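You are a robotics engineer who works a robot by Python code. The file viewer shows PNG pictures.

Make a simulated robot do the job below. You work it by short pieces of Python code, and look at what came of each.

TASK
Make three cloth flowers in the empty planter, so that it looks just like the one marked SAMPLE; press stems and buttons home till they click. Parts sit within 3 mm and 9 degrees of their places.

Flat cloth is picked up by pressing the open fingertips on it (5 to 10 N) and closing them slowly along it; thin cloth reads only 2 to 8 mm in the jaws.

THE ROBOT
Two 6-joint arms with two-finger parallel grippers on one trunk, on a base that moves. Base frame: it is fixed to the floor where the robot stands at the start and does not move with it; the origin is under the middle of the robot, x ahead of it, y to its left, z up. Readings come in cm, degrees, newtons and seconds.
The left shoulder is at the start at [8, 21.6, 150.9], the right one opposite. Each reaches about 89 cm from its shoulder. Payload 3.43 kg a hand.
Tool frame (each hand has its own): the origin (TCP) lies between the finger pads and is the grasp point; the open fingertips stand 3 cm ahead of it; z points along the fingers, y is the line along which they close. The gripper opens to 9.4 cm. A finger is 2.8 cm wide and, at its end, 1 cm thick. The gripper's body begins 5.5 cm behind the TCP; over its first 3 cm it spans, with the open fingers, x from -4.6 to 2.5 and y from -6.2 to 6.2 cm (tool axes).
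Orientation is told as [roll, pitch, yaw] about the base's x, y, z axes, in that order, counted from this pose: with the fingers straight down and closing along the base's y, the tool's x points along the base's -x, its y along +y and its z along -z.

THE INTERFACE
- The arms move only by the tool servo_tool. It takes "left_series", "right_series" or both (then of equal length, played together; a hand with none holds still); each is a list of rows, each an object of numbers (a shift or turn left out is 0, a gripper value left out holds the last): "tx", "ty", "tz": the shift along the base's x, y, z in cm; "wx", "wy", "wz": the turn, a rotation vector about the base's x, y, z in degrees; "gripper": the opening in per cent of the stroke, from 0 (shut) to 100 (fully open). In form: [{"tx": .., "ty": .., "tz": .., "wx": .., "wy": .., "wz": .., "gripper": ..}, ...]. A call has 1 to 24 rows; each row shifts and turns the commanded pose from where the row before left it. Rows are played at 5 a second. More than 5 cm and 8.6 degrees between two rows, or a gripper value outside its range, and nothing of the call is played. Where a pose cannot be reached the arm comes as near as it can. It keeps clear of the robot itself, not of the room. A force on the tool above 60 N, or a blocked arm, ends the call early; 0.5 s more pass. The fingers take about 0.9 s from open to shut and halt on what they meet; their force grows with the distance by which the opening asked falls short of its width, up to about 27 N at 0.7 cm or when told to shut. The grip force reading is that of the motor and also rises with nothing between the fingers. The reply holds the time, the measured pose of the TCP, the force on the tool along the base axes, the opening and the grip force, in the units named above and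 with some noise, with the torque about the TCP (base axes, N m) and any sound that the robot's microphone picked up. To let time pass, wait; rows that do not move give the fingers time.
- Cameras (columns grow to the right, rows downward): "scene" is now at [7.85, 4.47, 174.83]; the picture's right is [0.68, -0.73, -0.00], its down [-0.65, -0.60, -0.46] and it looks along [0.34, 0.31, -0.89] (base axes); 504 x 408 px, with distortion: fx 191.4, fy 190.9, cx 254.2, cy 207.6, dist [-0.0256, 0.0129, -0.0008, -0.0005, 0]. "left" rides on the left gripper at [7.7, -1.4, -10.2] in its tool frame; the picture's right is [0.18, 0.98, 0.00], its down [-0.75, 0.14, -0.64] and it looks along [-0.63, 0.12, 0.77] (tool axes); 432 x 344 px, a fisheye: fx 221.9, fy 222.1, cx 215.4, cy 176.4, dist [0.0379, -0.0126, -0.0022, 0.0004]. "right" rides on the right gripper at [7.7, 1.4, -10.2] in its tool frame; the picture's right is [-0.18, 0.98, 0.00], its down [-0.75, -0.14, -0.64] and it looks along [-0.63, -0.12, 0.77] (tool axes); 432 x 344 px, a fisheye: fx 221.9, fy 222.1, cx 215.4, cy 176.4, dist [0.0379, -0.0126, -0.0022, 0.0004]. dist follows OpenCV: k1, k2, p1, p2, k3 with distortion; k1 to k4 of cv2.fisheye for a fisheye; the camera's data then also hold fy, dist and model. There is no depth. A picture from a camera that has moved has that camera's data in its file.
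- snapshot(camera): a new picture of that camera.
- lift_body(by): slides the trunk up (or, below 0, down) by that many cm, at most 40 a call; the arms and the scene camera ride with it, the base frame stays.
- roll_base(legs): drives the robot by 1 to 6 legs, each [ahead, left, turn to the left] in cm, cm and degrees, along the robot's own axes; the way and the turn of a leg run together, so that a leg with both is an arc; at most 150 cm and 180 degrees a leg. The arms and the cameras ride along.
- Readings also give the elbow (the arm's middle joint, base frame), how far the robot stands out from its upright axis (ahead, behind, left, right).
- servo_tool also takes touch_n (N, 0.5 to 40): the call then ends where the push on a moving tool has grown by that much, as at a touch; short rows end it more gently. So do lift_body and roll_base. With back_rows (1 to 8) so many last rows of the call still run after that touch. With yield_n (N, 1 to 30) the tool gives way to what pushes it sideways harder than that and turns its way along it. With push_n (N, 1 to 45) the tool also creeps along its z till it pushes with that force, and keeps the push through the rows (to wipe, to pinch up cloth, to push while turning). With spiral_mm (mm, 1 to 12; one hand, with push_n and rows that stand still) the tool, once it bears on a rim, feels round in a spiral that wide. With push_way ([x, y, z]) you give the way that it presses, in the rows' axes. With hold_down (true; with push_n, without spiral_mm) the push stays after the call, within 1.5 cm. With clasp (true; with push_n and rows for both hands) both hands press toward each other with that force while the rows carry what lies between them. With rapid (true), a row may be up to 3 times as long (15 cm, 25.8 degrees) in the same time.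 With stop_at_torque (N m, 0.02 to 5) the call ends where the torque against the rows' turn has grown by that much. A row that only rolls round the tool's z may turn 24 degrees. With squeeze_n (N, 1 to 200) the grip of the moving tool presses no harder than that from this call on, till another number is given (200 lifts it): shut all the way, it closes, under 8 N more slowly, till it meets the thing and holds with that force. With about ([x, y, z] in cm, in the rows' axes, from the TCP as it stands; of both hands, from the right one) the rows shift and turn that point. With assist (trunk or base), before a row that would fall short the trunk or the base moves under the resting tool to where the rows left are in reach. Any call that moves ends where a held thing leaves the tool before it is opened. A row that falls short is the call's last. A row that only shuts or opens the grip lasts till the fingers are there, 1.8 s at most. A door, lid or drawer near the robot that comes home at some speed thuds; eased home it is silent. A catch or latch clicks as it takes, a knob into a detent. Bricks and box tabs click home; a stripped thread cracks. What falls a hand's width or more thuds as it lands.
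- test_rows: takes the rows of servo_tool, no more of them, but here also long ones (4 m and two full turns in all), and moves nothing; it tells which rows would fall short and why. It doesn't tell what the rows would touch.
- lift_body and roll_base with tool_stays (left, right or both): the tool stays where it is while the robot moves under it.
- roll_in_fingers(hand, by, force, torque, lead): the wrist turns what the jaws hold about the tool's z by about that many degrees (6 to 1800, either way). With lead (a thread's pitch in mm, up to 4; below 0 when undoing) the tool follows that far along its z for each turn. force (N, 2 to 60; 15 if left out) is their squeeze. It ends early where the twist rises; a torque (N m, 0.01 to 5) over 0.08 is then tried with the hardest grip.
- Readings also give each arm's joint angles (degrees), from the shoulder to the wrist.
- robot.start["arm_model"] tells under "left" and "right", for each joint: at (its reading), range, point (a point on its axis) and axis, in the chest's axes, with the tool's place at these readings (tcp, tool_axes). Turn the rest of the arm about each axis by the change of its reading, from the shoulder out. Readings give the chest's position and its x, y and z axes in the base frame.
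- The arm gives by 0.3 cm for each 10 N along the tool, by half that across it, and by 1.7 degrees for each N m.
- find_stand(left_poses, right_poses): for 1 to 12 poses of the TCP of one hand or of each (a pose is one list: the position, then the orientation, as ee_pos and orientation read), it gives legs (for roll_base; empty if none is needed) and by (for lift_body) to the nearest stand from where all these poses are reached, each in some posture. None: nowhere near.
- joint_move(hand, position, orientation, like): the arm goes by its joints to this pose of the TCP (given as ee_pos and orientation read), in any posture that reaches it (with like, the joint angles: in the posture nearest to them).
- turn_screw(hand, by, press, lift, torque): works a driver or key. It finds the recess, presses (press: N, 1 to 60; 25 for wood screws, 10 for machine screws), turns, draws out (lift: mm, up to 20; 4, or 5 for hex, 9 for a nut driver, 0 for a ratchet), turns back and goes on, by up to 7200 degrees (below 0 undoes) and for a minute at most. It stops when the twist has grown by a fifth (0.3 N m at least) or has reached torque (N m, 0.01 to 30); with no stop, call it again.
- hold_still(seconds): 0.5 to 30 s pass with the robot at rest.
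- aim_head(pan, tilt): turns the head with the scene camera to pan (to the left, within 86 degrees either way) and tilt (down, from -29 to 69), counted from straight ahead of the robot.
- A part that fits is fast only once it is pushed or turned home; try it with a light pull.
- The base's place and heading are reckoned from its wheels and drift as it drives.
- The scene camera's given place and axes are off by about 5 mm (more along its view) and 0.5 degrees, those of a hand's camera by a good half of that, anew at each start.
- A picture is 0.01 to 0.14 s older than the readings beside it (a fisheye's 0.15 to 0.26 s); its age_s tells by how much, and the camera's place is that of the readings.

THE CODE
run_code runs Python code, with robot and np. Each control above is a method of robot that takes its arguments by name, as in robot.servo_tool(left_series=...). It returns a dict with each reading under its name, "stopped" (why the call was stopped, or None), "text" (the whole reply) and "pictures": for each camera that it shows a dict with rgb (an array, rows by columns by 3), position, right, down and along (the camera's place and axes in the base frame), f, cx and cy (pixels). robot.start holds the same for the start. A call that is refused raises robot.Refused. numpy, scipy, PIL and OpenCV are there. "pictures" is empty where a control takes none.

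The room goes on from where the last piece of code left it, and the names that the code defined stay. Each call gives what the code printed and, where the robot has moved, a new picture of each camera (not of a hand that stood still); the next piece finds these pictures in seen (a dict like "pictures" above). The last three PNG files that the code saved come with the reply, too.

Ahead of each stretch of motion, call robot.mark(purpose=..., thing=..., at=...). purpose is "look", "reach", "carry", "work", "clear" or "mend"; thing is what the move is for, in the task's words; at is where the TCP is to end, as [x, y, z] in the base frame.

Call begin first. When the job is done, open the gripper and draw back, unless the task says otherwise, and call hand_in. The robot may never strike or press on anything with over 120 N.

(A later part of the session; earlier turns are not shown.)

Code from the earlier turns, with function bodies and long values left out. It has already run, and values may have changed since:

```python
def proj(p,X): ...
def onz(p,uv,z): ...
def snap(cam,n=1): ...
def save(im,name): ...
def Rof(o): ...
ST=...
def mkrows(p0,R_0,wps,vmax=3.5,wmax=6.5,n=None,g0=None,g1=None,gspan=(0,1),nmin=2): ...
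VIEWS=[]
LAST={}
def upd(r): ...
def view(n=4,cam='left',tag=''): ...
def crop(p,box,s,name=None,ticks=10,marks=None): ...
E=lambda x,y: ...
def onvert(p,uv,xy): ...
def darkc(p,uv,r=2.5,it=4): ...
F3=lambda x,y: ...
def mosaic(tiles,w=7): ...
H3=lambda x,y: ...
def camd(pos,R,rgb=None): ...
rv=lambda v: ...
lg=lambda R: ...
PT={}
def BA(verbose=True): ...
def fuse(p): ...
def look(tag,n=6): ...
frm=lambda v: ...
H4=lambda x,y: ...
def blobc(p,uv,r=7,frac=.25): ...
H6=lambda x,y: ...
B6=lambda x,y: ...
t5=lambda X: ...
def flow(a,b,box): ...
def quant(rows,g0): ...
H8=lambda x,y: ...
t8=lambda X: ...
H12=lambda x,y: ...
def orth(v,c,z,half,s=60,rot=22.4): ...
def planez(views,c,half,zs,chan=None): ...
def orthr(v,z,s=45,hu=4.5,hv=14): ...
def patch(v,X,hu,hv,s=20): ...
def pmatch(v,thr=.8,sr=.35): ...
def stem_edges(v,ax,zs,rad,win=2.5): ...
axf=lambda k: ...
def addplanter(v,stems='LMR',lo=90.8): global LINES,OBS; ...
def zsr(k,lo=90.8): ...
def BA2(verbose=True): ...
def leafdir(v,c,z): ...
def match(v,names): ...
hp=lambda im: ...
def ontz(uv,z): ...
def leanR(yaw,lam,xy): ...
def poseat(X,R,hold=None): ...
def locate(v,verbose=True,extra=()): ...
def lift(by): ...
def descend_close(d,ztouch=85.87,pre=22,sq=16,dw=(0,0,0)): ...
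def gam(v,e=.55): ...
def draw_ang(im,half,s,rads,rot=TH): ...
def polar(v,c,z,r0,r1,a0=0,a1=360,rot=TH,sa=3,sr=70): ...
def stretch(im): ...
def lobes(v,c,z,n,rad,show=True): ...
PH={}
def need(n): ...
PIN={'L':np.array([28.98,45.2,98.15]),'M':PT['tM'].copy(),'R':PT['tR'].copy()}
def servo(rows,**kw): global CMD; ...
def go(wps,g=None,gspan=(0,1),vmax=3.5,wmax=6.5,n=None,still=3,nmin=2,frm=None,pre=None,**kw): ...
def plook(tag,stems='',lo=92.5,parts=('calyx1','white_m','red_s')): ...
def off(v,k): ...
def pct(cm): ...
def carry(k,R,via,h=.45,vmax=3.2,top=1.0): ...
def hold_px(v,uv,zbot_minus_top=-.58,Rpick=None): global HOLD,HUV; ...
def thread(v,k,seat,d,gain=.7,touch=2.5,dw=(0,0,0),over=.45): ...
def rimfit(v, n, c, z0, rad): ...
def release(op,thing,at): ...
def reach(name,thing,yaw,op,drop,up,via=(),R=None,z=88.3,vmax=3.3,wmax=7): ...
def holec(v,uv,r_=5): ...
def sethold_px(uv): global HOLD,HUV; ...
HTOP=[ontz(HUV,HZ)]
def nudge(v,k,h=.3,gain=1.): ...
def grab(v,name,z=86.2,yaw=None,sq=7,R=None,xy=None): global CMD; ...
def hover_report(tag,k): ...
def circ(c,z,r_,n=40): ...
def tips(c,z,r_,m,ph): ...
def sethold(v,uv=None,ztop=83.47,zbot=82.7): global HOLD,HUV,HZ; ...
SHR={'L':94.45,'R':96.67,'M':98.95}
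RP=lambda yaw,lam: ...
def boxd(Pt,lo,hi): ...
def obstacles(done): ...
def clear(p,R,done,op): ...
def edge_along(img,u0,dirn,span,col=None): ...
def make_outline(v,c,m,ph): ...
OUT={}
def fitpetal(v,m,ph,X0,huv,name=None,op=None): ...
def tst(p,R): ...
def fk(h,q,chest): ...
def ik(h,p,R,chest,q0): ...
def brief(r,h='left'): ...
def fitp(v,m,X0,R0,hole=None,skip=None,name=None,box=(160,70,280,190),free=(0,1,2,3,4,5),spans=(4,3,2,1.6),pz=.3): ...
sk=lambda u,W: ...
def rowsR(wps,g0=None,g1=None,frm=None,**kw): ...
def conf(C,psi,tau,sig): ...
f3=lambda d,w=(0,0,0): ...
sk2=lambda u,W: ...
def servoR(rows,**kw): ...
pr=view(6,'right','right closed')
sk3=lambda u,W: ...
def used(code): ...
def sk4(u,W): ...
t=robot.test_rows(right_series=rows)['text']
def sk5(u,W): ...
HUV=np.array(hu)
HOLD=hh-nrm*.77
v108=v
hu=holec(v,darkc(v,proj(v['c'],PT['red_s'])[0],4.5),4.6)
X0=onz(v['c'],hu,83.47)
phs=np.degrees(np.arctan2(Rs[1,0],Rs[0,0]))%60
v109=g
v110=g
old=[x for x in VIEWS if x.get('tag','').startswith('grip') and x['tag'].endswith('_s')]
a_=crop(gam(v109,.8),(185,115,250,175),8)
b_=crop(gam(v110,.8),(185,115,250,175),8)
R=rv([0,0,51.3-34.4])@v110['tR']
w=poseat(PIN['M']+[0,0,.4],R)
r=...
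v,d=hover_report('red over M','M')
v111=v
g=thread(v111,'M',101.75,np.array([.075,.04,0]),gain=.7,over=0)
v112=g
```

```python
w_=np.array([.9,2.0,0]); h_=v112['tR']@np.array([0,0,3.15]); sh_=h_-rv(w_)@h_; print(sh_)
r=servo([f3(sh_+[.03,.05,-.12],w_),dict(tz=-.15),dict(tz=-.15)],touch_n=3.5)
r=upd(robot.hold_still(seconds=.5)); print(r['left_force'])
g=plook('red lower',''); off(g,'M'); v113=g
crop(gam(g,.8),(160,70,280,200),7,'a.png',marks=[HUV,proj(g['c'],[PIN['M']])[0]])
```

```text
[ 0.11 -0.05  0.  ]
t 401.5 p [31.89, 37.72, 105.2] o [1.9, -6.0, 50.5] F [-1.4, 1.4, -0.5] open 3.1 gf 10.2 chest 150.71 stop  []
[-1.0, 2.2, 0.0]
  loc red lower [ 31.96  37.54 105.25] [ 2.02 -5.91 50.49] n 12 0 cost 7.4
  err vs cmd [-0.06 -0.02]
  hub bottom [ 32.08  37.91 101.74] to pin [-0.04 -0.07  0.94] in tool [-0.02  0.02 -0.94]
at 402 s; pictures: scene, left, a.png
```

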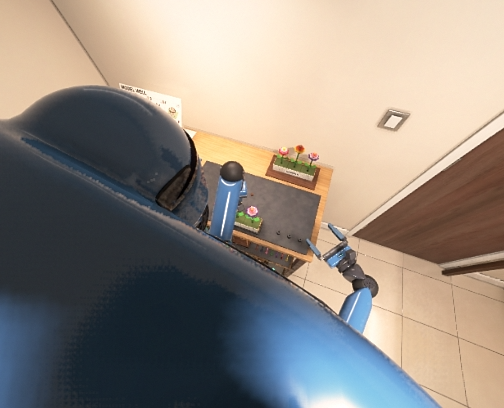

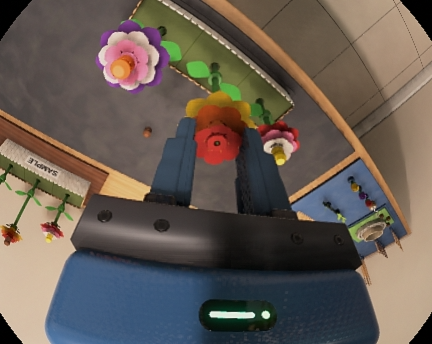

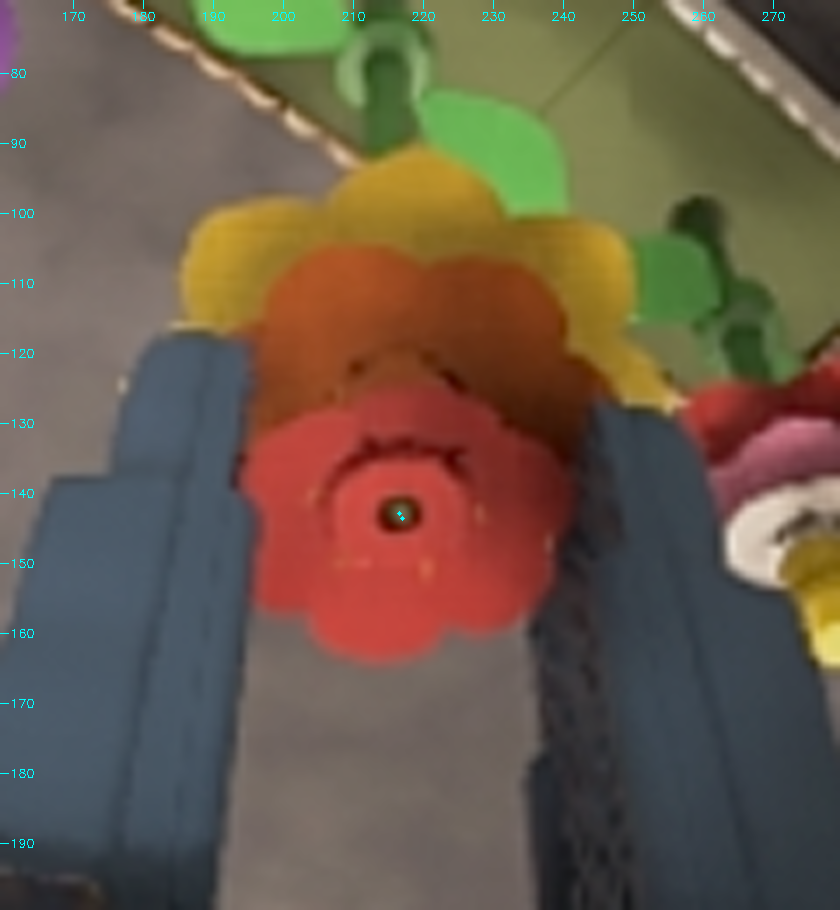

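```python
CMD=v113['tp'][:2].copy()
r=release(4.0,'small red petal',[31.96,37.54,106.5])
g=plook('red released',''); v114=g; v=g
Xo=np.r_[PIN['M'][:2],SHR['M']+2.25+.77]
Xo,Ro=fitp(g,6,Xo,rv([0,0,51.3]),skip=lambda u,W:(g['tR'].T@(W-g['tp']))[1]<-1.6,name='b.png',box=(160,80,280,190),pz=.3)
print('expected z',SHR['M']+2.25+.77)
crop(gam(g,.8),(180,105,255,170),12,'a.png',marks=list(proj(g['c'],[PIN['M'],np.r_[PIN['M'][:2],SHR['M']+3.02]])))
```

```text
t 404.1 p [31.93, 37.43, 105.31] o [2.2, -5.3, 50.4] F [0.0, 0.6, -1.1] open 4.54 gf 0.1 chest 150.71 stop  []
  loc red released [ 32.    37.46 105.31] [ 2.18 -5.37 50.44] n 13 0 cost 7.3
  err vs cmd [ 0.03 -0.08]
  hub top [ 31.53  36.83 103.58] normal [0.06 0.1  0.99] phase 54.6 n 50 cost 42.7
expected z 101.97
at 404 s; pictures: scene, left, b.png, a.png
```

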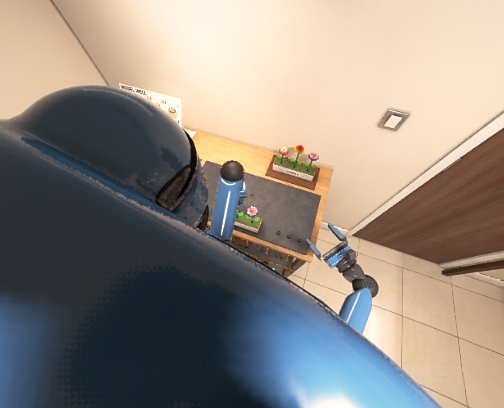

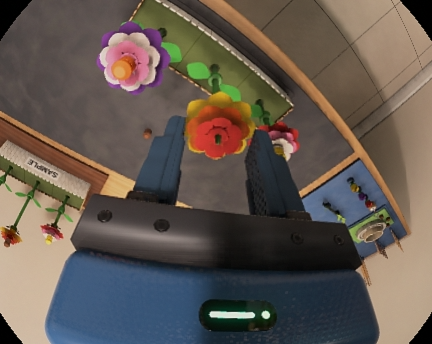

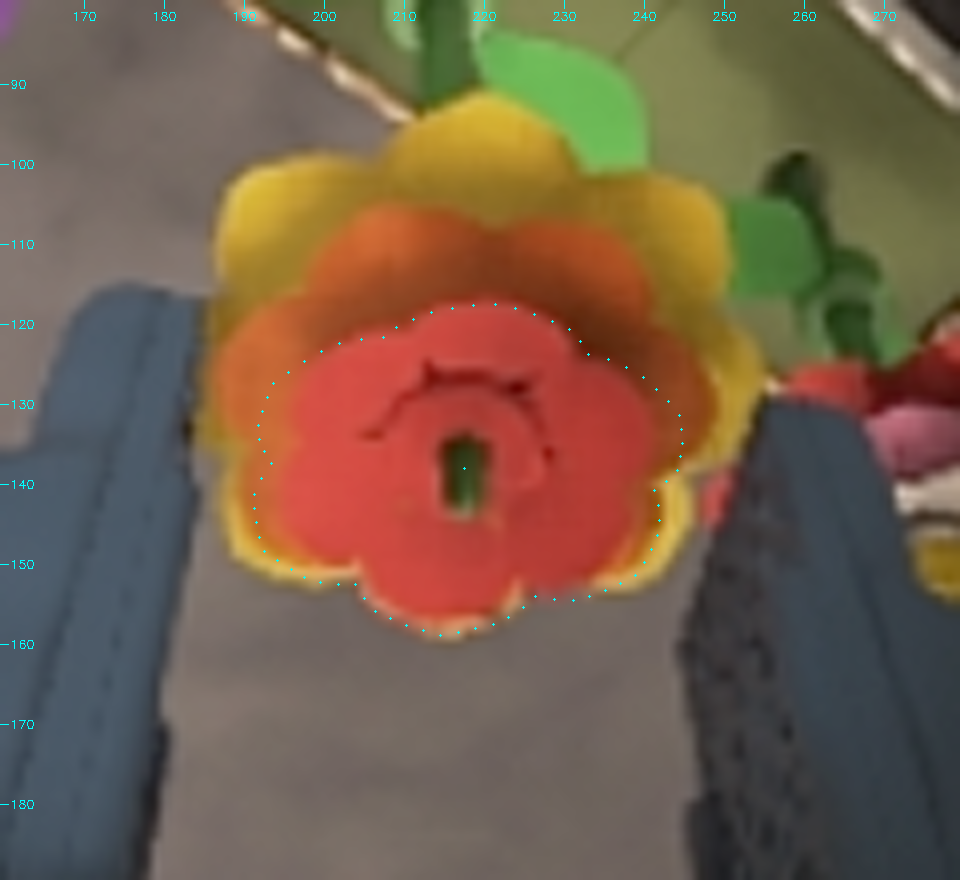

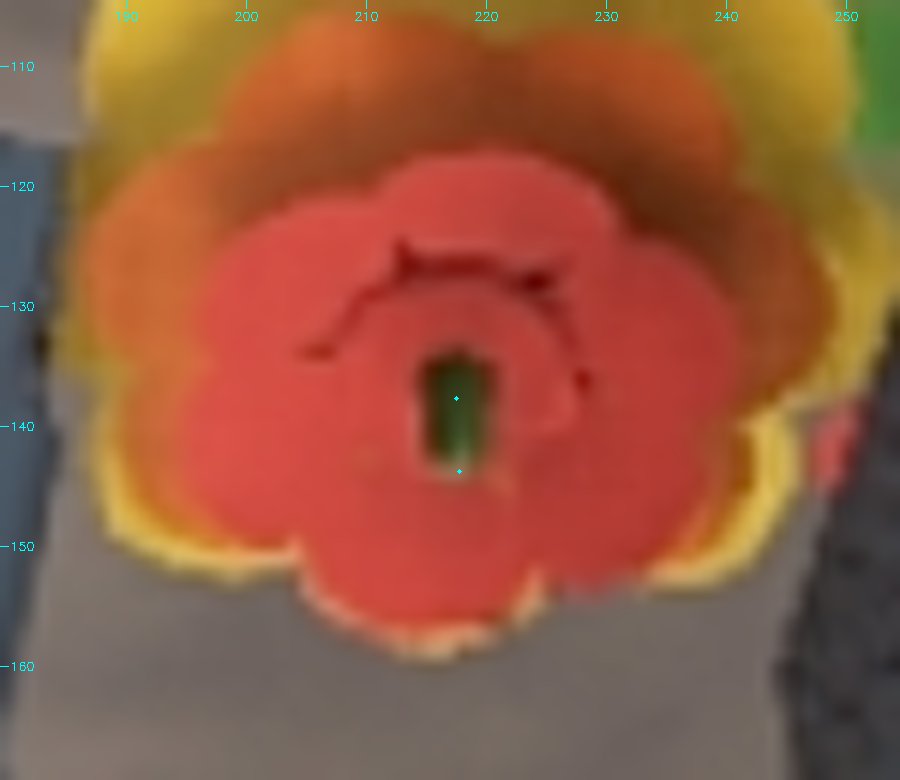

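```python
print(r['text'])
def outl(k,layers=((8,.75,11.6),(7,1.5,2.6),(6,2.25,51.3))):
    return np.vstack([np.r_[PIN[k][:2],SHR[k]+dz+.77]+(rv([0,0,ph_])@OUT[m].T).T for m,dz,ph_ in layers])
crop(gam(v114,.8),(175,85,262,170),11,'a.png',marks=list(proj(v114['c'],outl('M'))))
```

```text
time_s: 404.1
left_ee_pos: [31.93, 37.43, 105.31]
left_orientation: [2.2, -5.3, 50.4]
left_force: [0.0, 0.6, -1.1]
left_mean force: [-0.04, -0.05, -0.07]
left_moment: [0.03, 0.02, -0.02]
left_opening: 4.54
left_grasp_force: 0.1
left_joint angles: [31.0, -10.1, 0.0, 127.3, -4.1, -112.8, 17.8]
left_elbow: [5.69, 20.1, 114.24]
right_ee_pos: [43.11, 0.81, 104.7]
right_orientation: [56.7, 71.3, -49.9]
right_force: [0.4, 0.0, 0.4]
right_mean force: [0.08, 0.05, 0.1]
right_moment: [-0.02, 0.01, 0.0]
right_opening: 9.34
right_grasp_force: 0.0
right_joint angles: [-6.3, -9.6, 0.0, 95.4, 80.8, -65.3, 74.2]
right_elbow: [5.5, -21.79, 114.3]
left joints allow a turn about the tool's z of: [190.0, -150.0]
trunk travel left (down, up): [-83.9, 0.1]
robot x, y, heading: [0.11, -0.17, -0.1]
stands out: [49.6, 33.2, 42.0, 30.4]
chest position: [0.05, -0.06, 150.71]
chest axes: [[1.0, 0.0, 0.0], [0.0, 1.0, 0.0], [0.0, 0.0, 1.0]]
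head pan, tilt: [42.7, 62.4]
at 404 s; pictures: a.png
```

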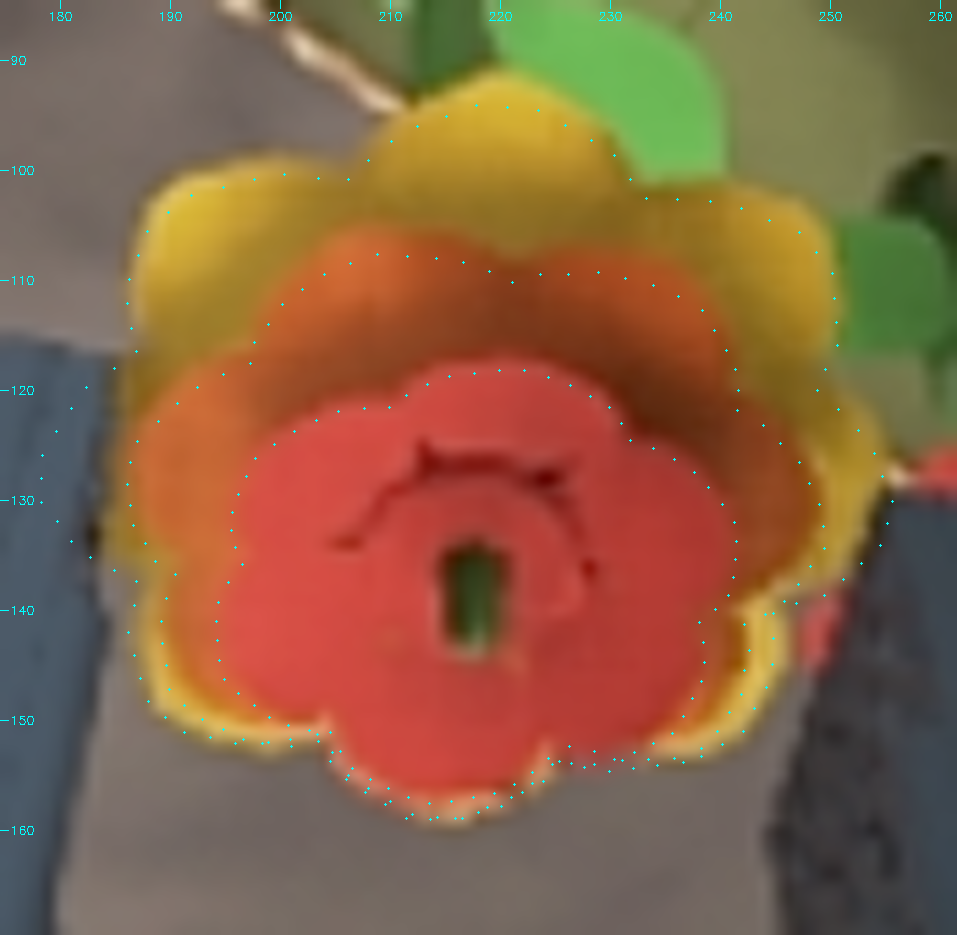

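```python
CMD=v114['tp'][:2].copy()
v=reach('bbtn','brown button',40,2.7,0,(106.5,(1,-6,50)),via=[(np.array([39,42,105.8]),(0,-6,47),2.5)],R=RP(40,6),z=88.7); v115=v
crop(gam(v,.8),(195,105,240,150),18,'b.png',ticks=5,marks=list(proj(v['c'],[PT['bbtn']])))
```

```text
t 407.0 p [47.62, 42.54, 88.78] o [-0.3, -6.5, 40.2] F [0.3, -0.5, -0.6] open 2.72 gf 0.1 chest 150.71 stop  []
over bbtn tool [47.57 42.53 88.72] [-0.31 -6.47 40.16]

  loc over bbtn [47.57 42.53 88.72] [-0.31 -6.48 40.16] n 0 0 cost 1.8
  err [-0.22 -0.08]
at 407 s; pictures: scene, left, a.png, b.png
```

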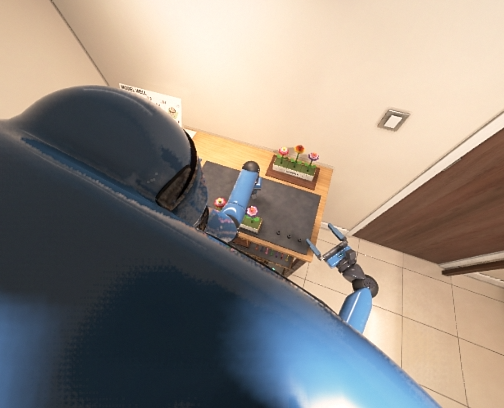

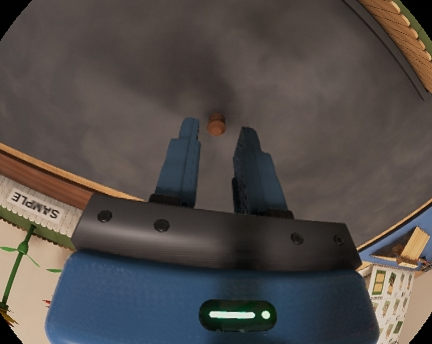

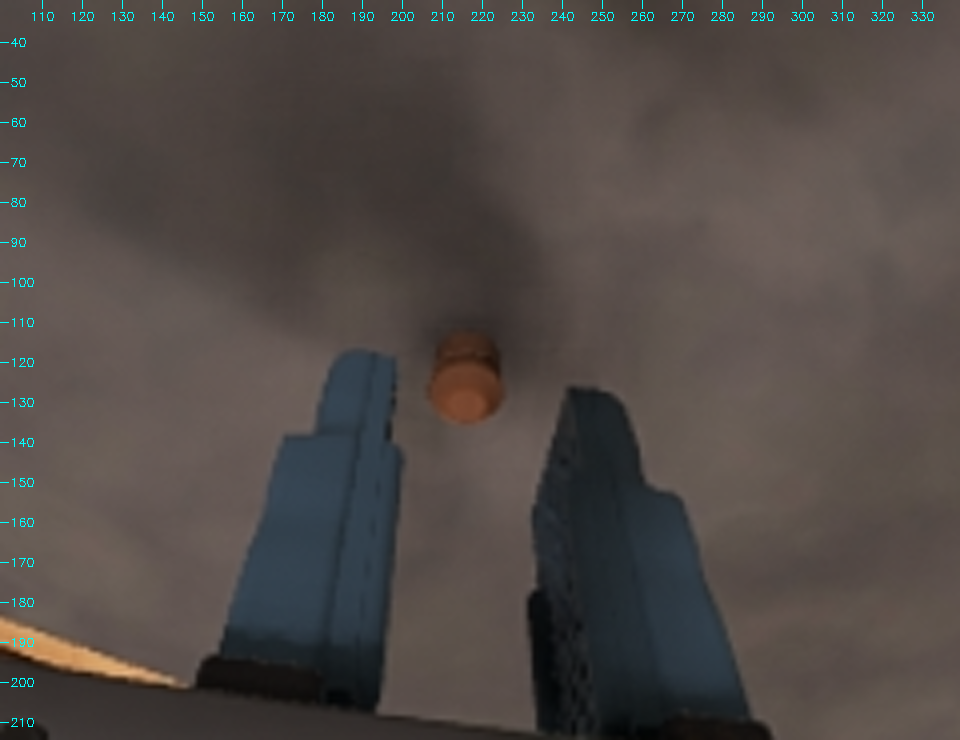

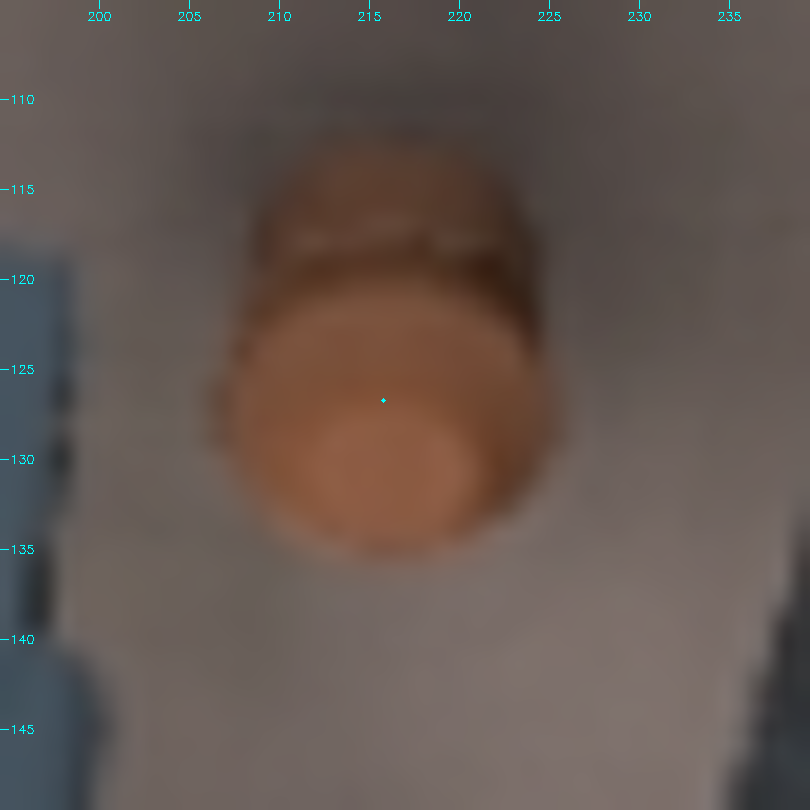

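```python
xy=onz(v115['c'],(216.0,127.5),84.03); xy2=onz(v115['c'],(216.3,130.8),84.4); print(xy,xy2)
xy=(xy+xy2)/2
robot.mark(purpose='reach',thing='brown button',at=[float(xy[0]),float(xy[1]),86.4])
g=grab(v115,'bbtn',z=86.4,R=RP(40,6),sq=20,xy=xy); v116=g
crop(gam(g,.8),(195,120,240,170),18,'b.png',ticks=5,marks=list(proj(g['c'],[np.r_[xy[:2],84.4]])))
print(g['tp'])
```

```text
[47.96 42.77 84.03] [47.96 42.82 84.4 ]
  move [ 0.18  0.08 -2.32] [-0.07  0.56 -0.12]
t 408.4 p [47.92, 42.72, 86.35] o [0.2, -5.9, 40.1] F [-0.1, 0.8, 0.1] open 2.72 gf 0.1 chest 150.71 stop  []
t 410.0 p [47.94, 42.69, 86.35] o [0.2, -5.9, 40.3] F [-0.2, -0.1, 1.5] open 1.31 gf 17.8 chest 150.71 stop  []
grip bbtn tool [47.86 42.71 86.32] [ 0.15 -5.94 40.26]

  loc grip bbtn [47.86 42.71 86.32] [ 0.14 -5.95 40.26] n 0 0 cost 2.7
[47.86 42.71 86.32]
at 410 s; pictures: scene, left, a.png, b.png
```

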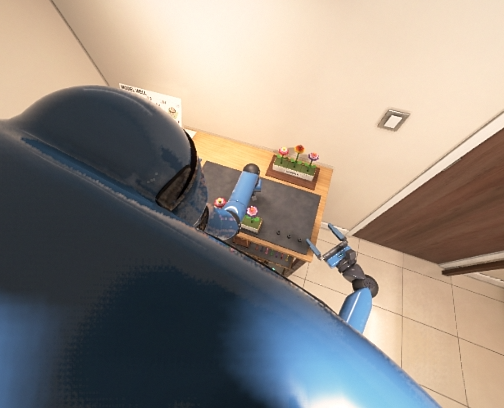

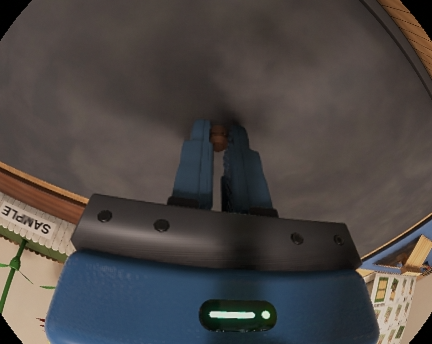

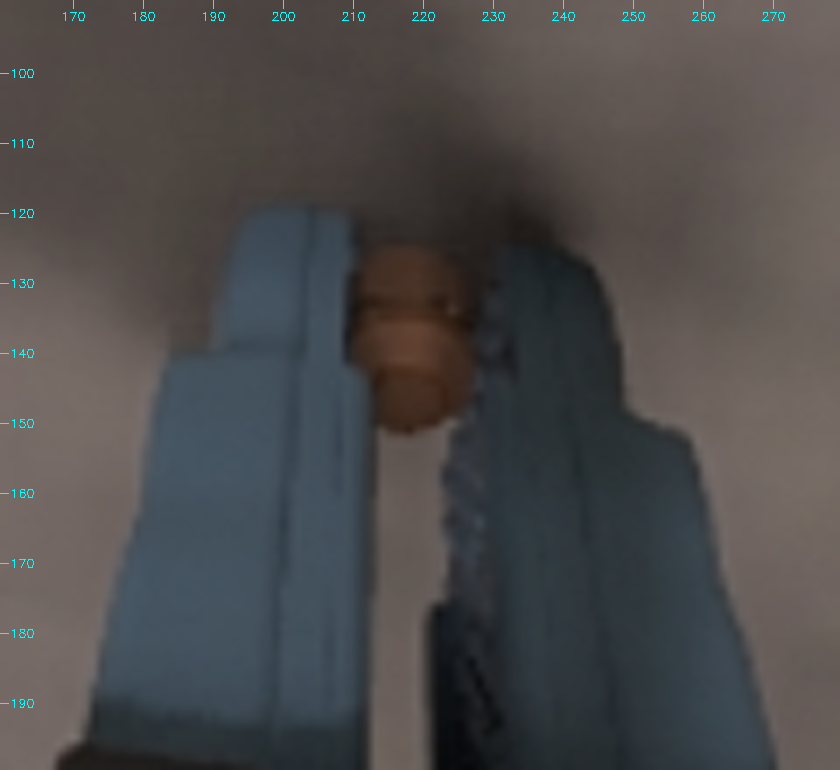

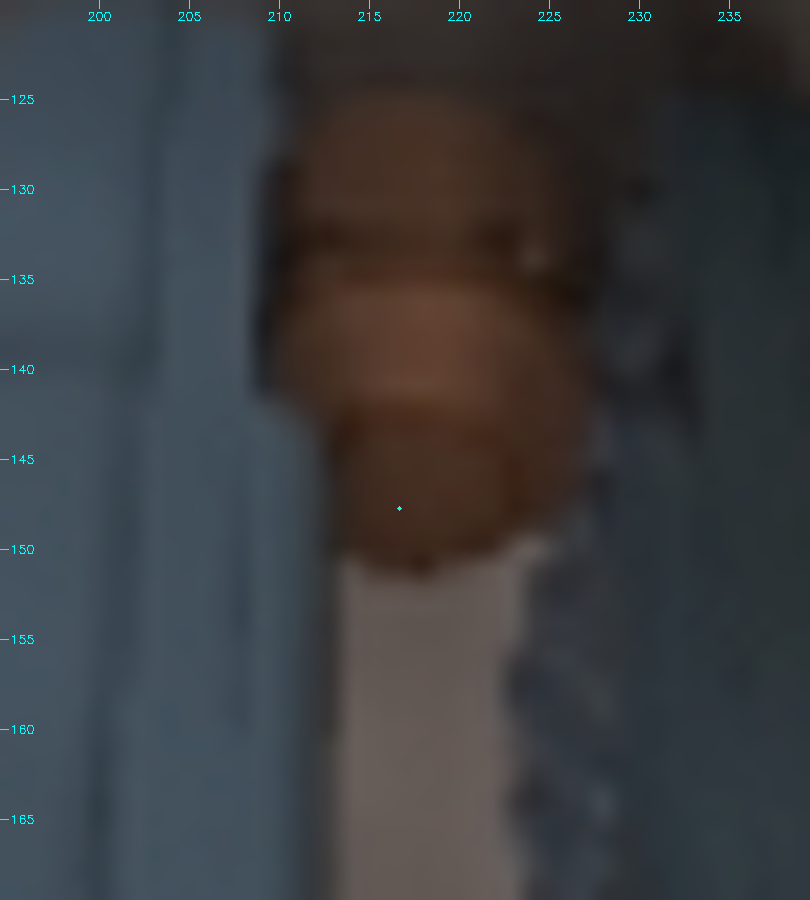

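```python
sethold(v116,(217.0,146.7),ztop=84.4)
R=RP(38,5.95); w=poseat(PIN['M']+[0,0,.4],R); print(w)
robot.mark(purpose='carry',thing='brown button',at=[float(a) for a in w[0]])
r=carry('M',R,[(np.array([47,42.5,94]),(0,-5.95,40),3),(np.array([39,40.5,106.7]),(0,-5.95,38.5),2.5)],top=.3,h=.4,vmax=3.0)
v=plook('bbtn over M',''); v117=v; d=off(v,'M')
crop(gam(v,.8),(160,60,280,190),7,'a.png',marks=list(proj(v['c'],[PIN['M'],np.r_[PIN['M'][:2],SHR['M']+3.02],np.r_[PIN['M'][:2],91.2],PT['hM']]))+[HUV])
crop(gam(v,.8),(195,115,240,165),18,'b.png',ticks=5,marks=list(proj(v['c'],[np.r_[PIN['M'][:2],SHR['M']+3.02]]))+list(proj(v['c'],circ(v['tp']+v['tR']@HOLD,(v['tp']+v['tR']@HOLD)[2],.62))))
```

```text
hole px [217.  146.7] bottom [ 0.34 -0.    3.6 ]
(array([ 32.01,  37.82, 106.7 ]), array([ 0.  , -5.95, 38.  ]))
t 413.3 p [31.99, 37.87, 106.67] o [-0.2, -5.9, 37.6] F [0.0, 0.0, 0.0] open 1.31 gf 17.7 chest 150.71 stop  []
  loc bbtn over M [ 31.98  37.81 106.73] [-0.18 -5.86 37.58] n 17 0 cost 6.2
  err vs cmd [-0.03 -0.01]
  hub bottom [ 32.01  37.82 103.11] to pin [ 0.03  0.02 -0.43] in tool [ 0.01 -0.    0.43]
at 413 s; pictures: scene, left, a.png, b.png
```

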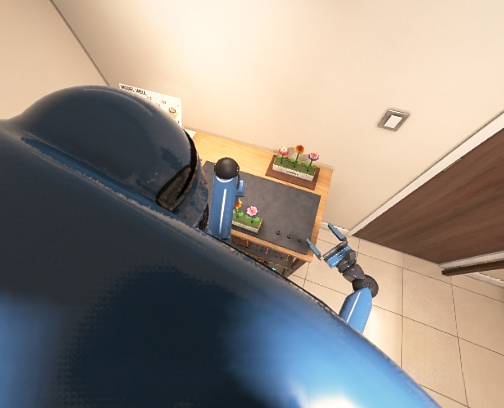

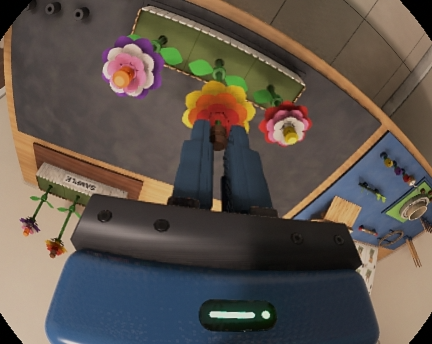

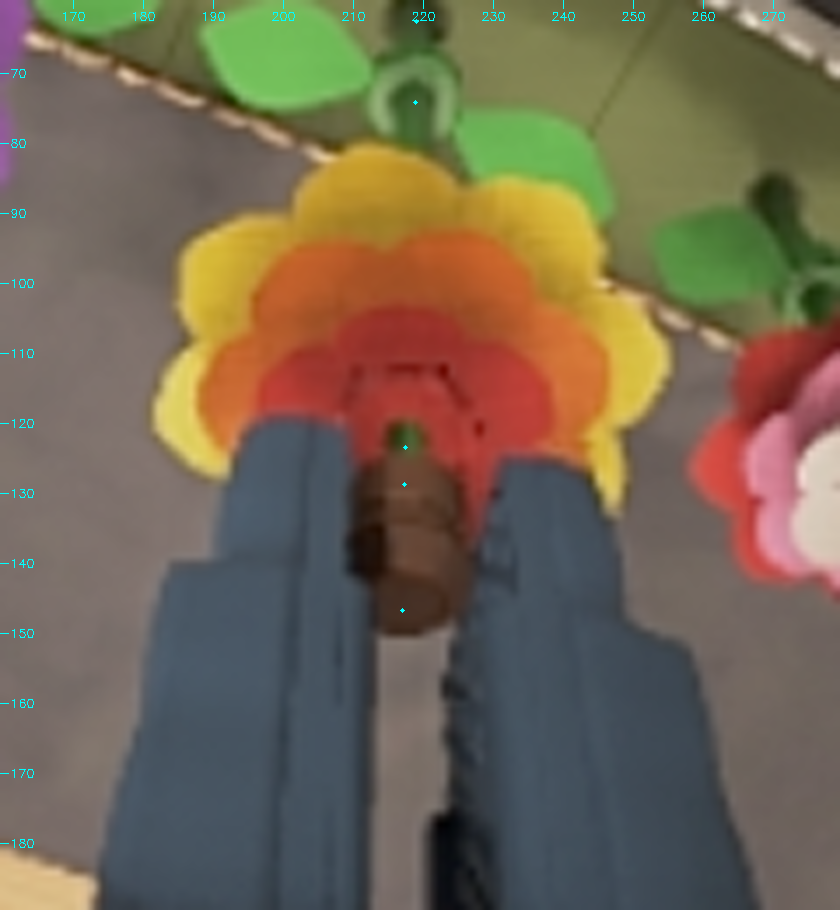

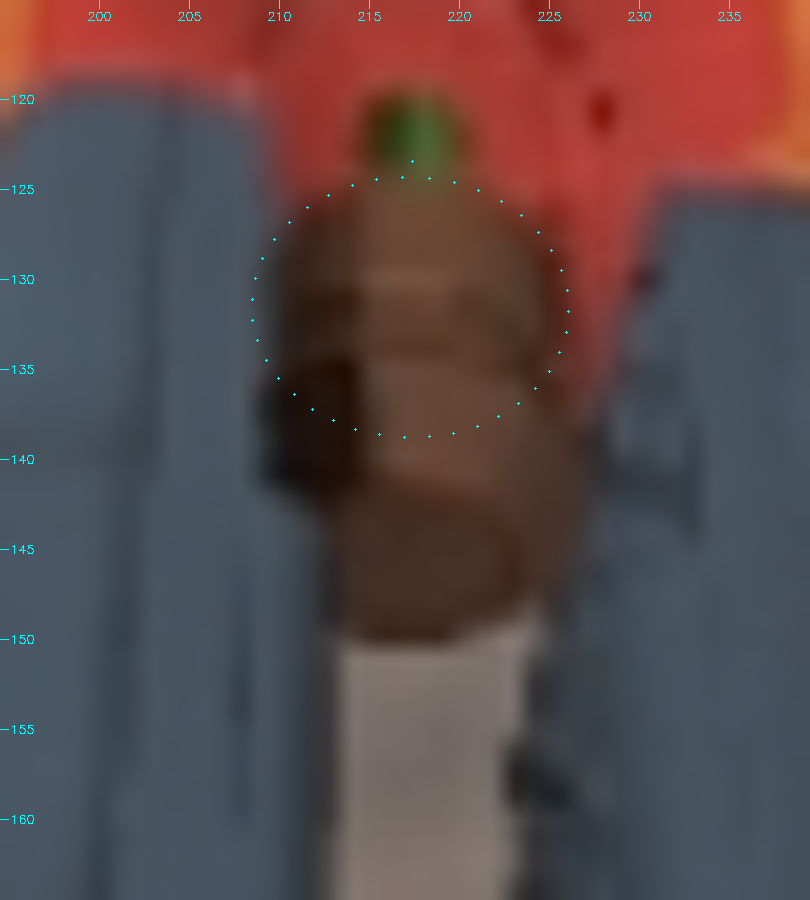

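```python
robot.mark(purpose='work',thing='brown button',at=[32.0,37.8,105.5])
r=servo([dict(tz=-.2)]*8,touch_n=7)
v=plook('bbtn pressed',''); v118=v; off(v,'M')
crop(gam(v,.8),(160,60,280,190),7,'a.png',marks=[HUV])
```

```text
t 415.5 p [32.06, 37.87, 105.71] o [-0.1, -5.8, 37.6] F [-0.4, -0.9, -0.7] open 1.31 gf 17.4 chest 150.73 stop stopped in row 8 (left hand): the force on the tool changed by as much as was asked; the c ['heard: snap']
  loc bbtn pressed [ 32.03  37.82 105.66] [-0.15 -5.73 37.59] n 15 0 cost 9.4
  err vs cmd [0.03 0.  ]
  hub bottom [ 32.06  37.82 102.04] to pin [-0.02  0.02  0.64] in tool [-0.06  0.02 -0.64]
at 415 s; pictures: scene, left, a.png
```

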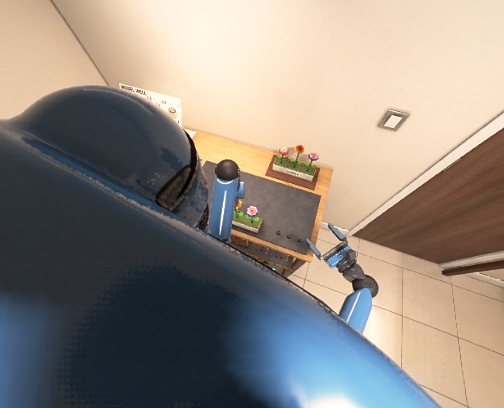

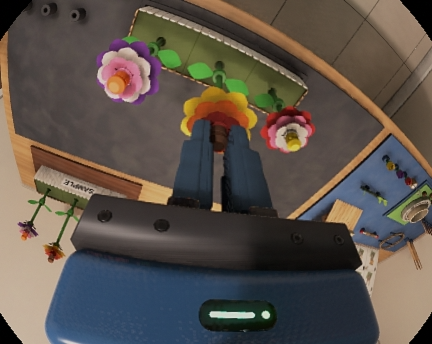

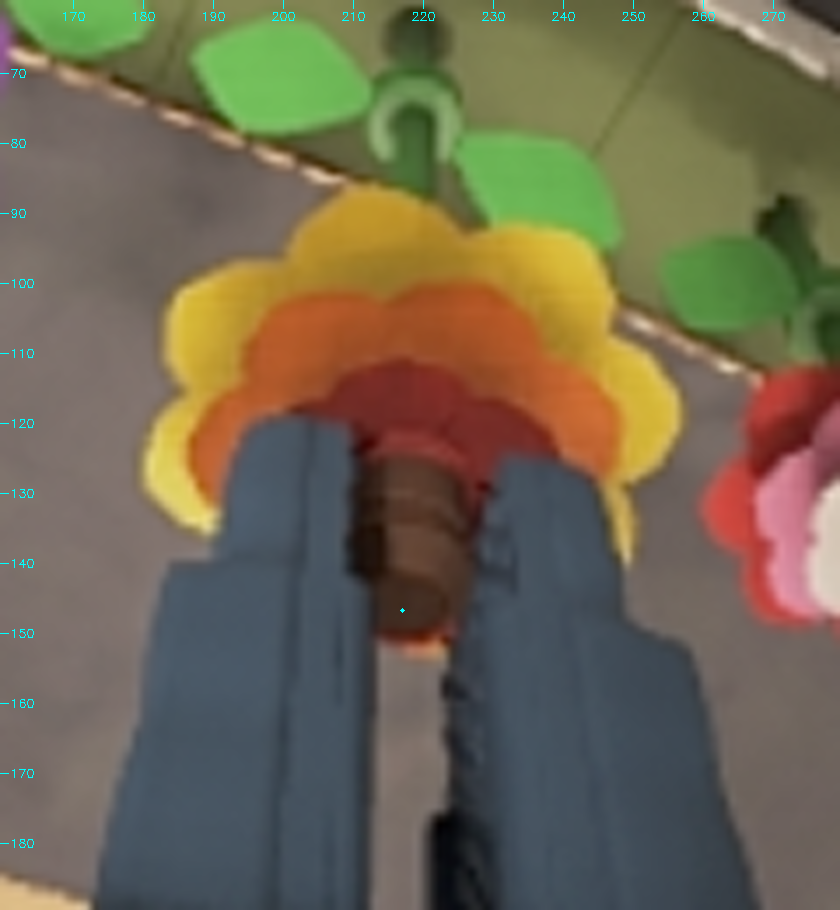

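```python
r=servo([dict(tz=.05)]*3+[dict(tx=0)]*3); print(r['left_force'], r.get('left_mean force'))
```

```text
t 416.7 p [32.05, 37.89, 105.71] o [-0.2, -5.8, 37.6] F [0.6, -3.5, -2.1] open 1.31 gf 17.9 chest 150.73 stop  []
[0.6, -3.5, -2.1] [0.32, -2.96, -2.09]
at 417 s; pictures: scene
```

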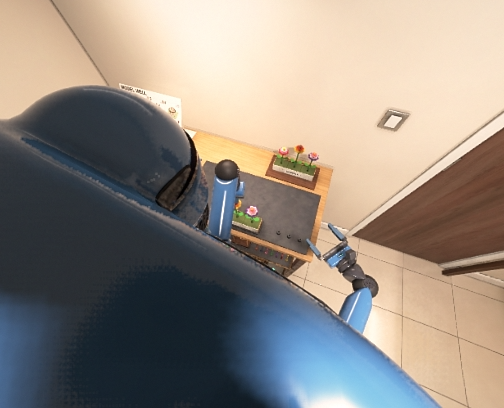

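```python
CMD=v118['tp'][:2].copy()
p0=np.r_[CMD,105.8]; fin=np.array([33,38.5,116.5])
wps=[(p0+[0,0,2.0],(0,-8.5,37.6),1.2),(fin,(0,-28,30))]
rows=mkrows(p0,Rof(ST['left']['o']),wps,vmax=2.5,wmax=5)
t=robot.test_rows(left_series=rows)['text']; print(t); assert t.startswith('every')
r=release(2.6,'brown button',fin)
r=go(wps,g=100,gspan=(.5,.9),frm=(p0,ST['left']['o']),vmax=2.5,wmax=5)
v=plook('final',''); v119=v
crop(v,(110,20,330,150),5,'a.png',ticks=0)
pr=view(8,'right','final right')
crop(pr,(70,35,170,150),8,'b.png',ticks=0); crop(pr,(240,30,350,145),8,'c.png',ticks=0)
```

```text
left hand would fall short: row 7 (row 7: joint 3 at its end (1 is at the shoulder); short by 0.7 cm and 2.0 degrees; no clear posture reaches the last pose from here; it does with the base -7.1 cm ahead and 7.1 to the left; it does with the tool turned by [-11.0, -7.0, -7.0] degrees about the base axes; with assist the robot looks for a place from which the rows are in reach)
Traceback (most recent call last):
  File "code168", line 5, in <module>
    t=robot.test_rows(left_series=rows)['text']; print(t); assert t.startswith('every')
                                                                  ~~~~~~~~~~~~^^^^^^^^^
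AssertionError
at 417 s; pictures: scene
```

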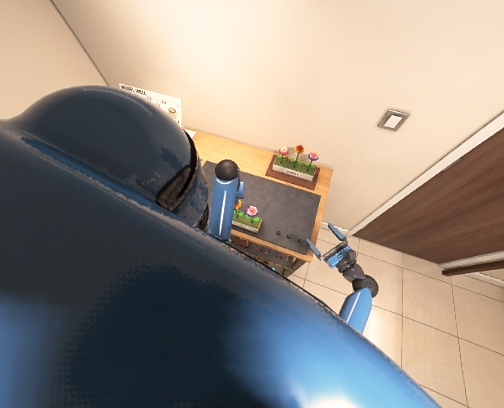

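```python
fin=np.array([29.5,55,114.])
wps=[(p0+[0,0,2.2],(0,-9,37.6),1.0),(fin,(0,-17,28))]
rows=mkrows(p0,Rof(ST['left']['o']),wps,vmax=2.5,wmax=5)
t=robot.test_rows(left_series=rows)['text']; print(t); assert t.startswith('every')
r=release(2.6,'brown button',fin)
r=go(wps,g=100,gspan=(.5,.9),frm=(p0,ST['left']['o']),vmax=2.5,wmax=5)
v=plook('final',''); v119=v
crop(v,(30,10,210,130),6,'a.png',ticks=0)
pr=view(8,'right','final right')
crop(pr,(70,35,170,150),8,'b.png',ticks=0); crop(pr,(240,30,350,145),8,'c.png',ticks=0)
```

```text
left hand would fall short: row 9 (row 9: joint 5 at its end (1 is at the shoulder); short by 2.3 cm and 1.0 degrees; no clear posture reaches the last pose from here; it does with the base -7.1 cm ahead and 7.1 to the left; it does with the tool turned by [13.0, 7.0, 4.0] degrees about the base axes; with assist the robot looks for a place from which the rows are in reach)
Traceback (most recent call last):
  File "code169", line 4, in <module>
    t=robot.test_rows(left_series=rows)['text']; print(t); assert t.startswith('every')
                                                                  ~~~~~~~~~~~~^^^^^^^^^
AssertionError
at 417 s; pictures: scene
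```

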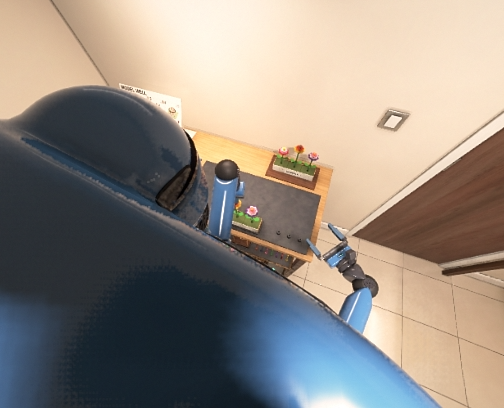

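```python
ok=None
for fin,o in (([29.5,55,113.],(0,-21,40)),([29.5,55,112.],(0,-21,45)),([30,55,111.],(0,-20,50))):
    fin=np.array(fin); wps=[(p0+[0,0,2.2],(0,-9,37.6),1.0),(fin,o)]
    rows=mkrows(p0,Rof(ST['left']['o']),wps,vmax=2.5,wmax=5)
    t=robot.test_rows(left_series=rows)['text']; print(fin,o,t[:90])
    if t.startswith('every'): ok=1; break
assert ok
r=release(2.6,'brown button',fin)
r=go(wps,g=100,gspan=(.5,.9),frm=(p0,ST['left']['o']),vmax=2.5,wmax=5)
v=plook('final',''); v119=v
u=proj(v['c'],[np.r_[PIN['M'][:2],95]])[0]; print(u)
crop(v,(u[0]-80,max(0,u[1]-60),u[0]+90,max(0,u[1]-60)+130),6,'a.png',ticks=0)
pr=view(8,'right','final right')
crop(pr,(70,35,170,150),8,'b.png',ticks=0); crop(pr,(240,30,350,145),8,'c.png',ticks=0)
```

```text
[ 29.5  55.  113. ] (0, -21, 40) every row is in reach
t 417.7 p [32.08, 37.99, 105.7] o [0.2, -5.7, 37.5] F [0.2, -0.1, -0.1] open 2.59 gf 0.0 chest 150.74 stop  []
t 420.6 p [29.5, 55.39, 112.86] o [-0.3, -21.1, 40.1] F [-0.5, -0.1, -0.6] open 9.35 gf 0.0 chest 150.74 stop  []
  loc final [ 29.52  55.31 112.78] [ -0.31 -21.17  40.15] n 0 0 cost 3.6
  err vs cmd [0.02 0.31]
[ 95.02 -53.3 ]
at 421 s; pictures: scene, left, a.png, b.png, c.png
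```

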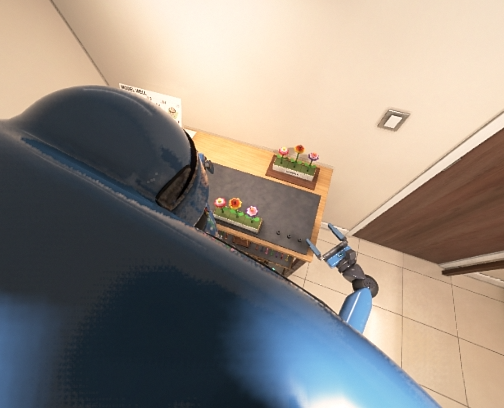

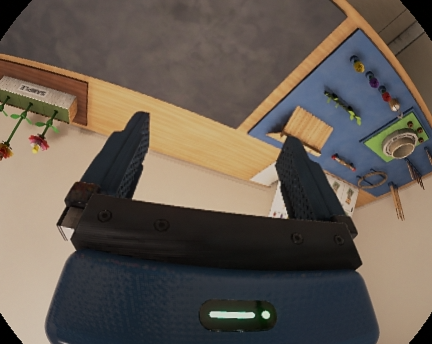

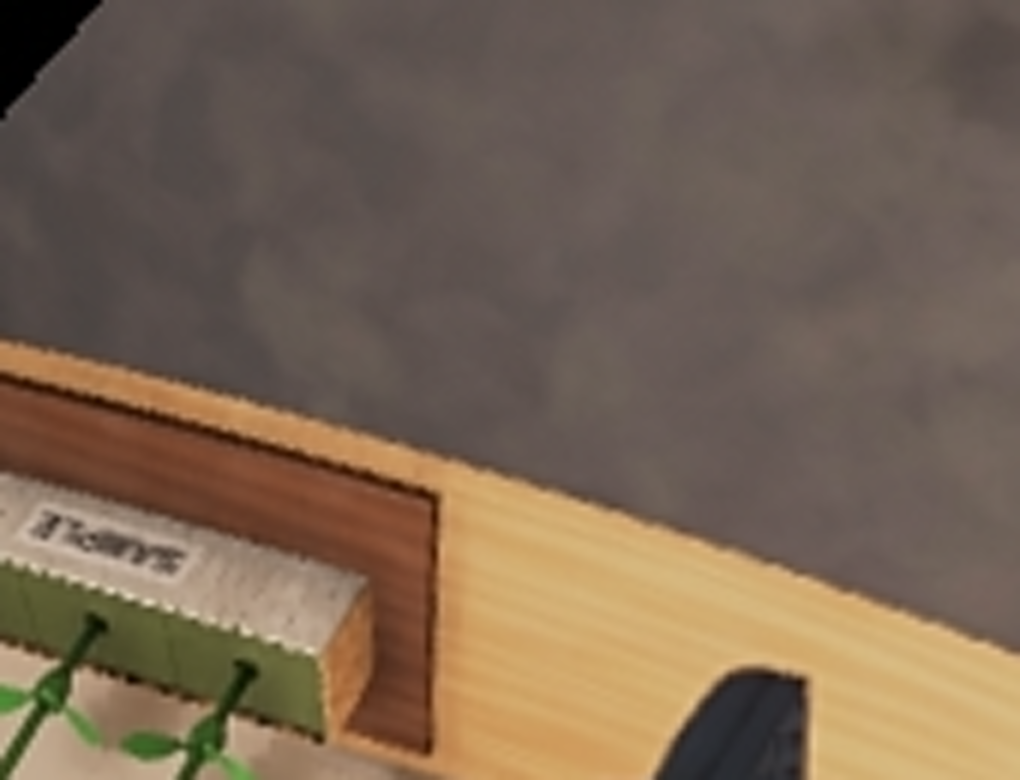

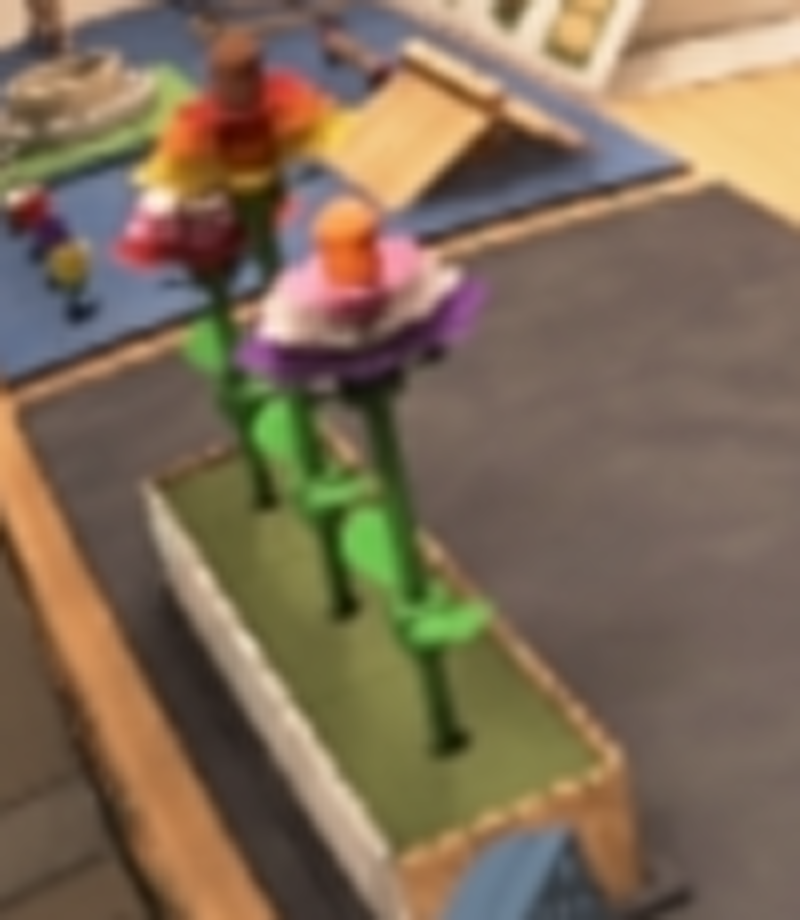

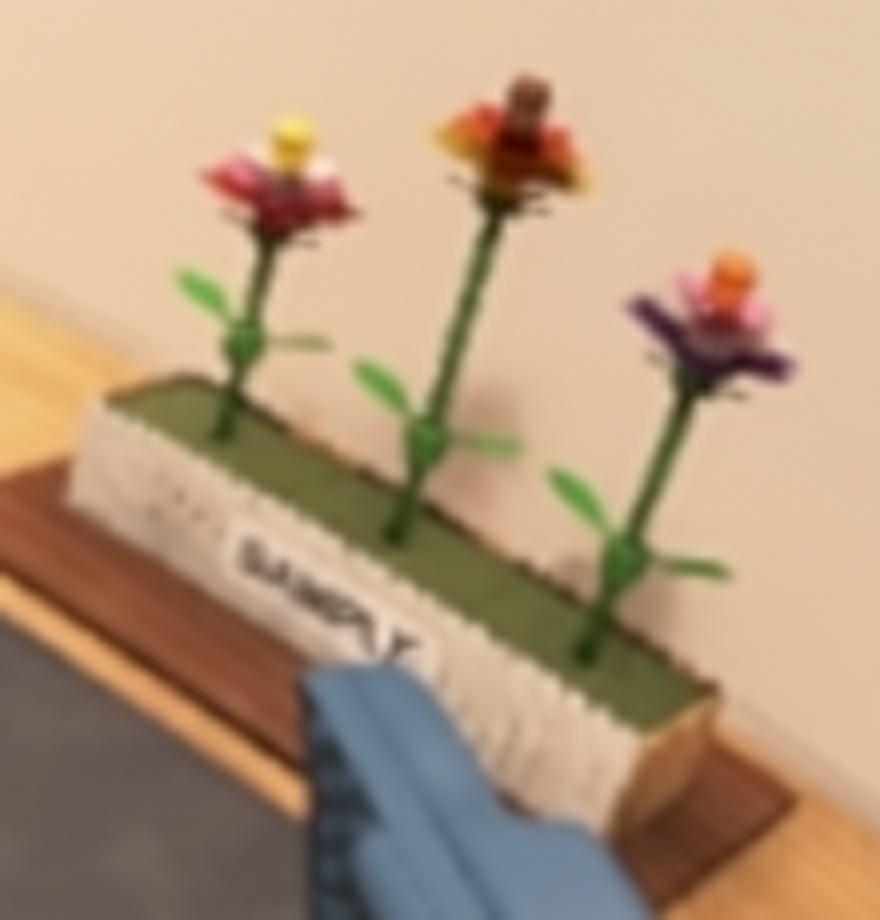

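```python
ps=snap('scene',10)
a_=crop(ps,(205,185,275,245),10,ticks=0); b_=crop(ps,(262,135,332,195),10,ticks=0); save(np.hstack([a_,b_]),'a.png')
crop(gam(v118,.85),(85,0,325,165),5,'b.png',ticks=0,marks=list(proj(v118['c'],np.vstack([outl(k)[::2] for k in 'LMR']))))
print(LAST['left_opening'],LAST['right_opening'],LAST['left_force'],LAST['right_force'])
```

```text
9.35 9.34 [-0.5, -0.1, -0.6] [-0.3, -0.1, -0.6]
at 421 s; pictures: a.png, b.png
```

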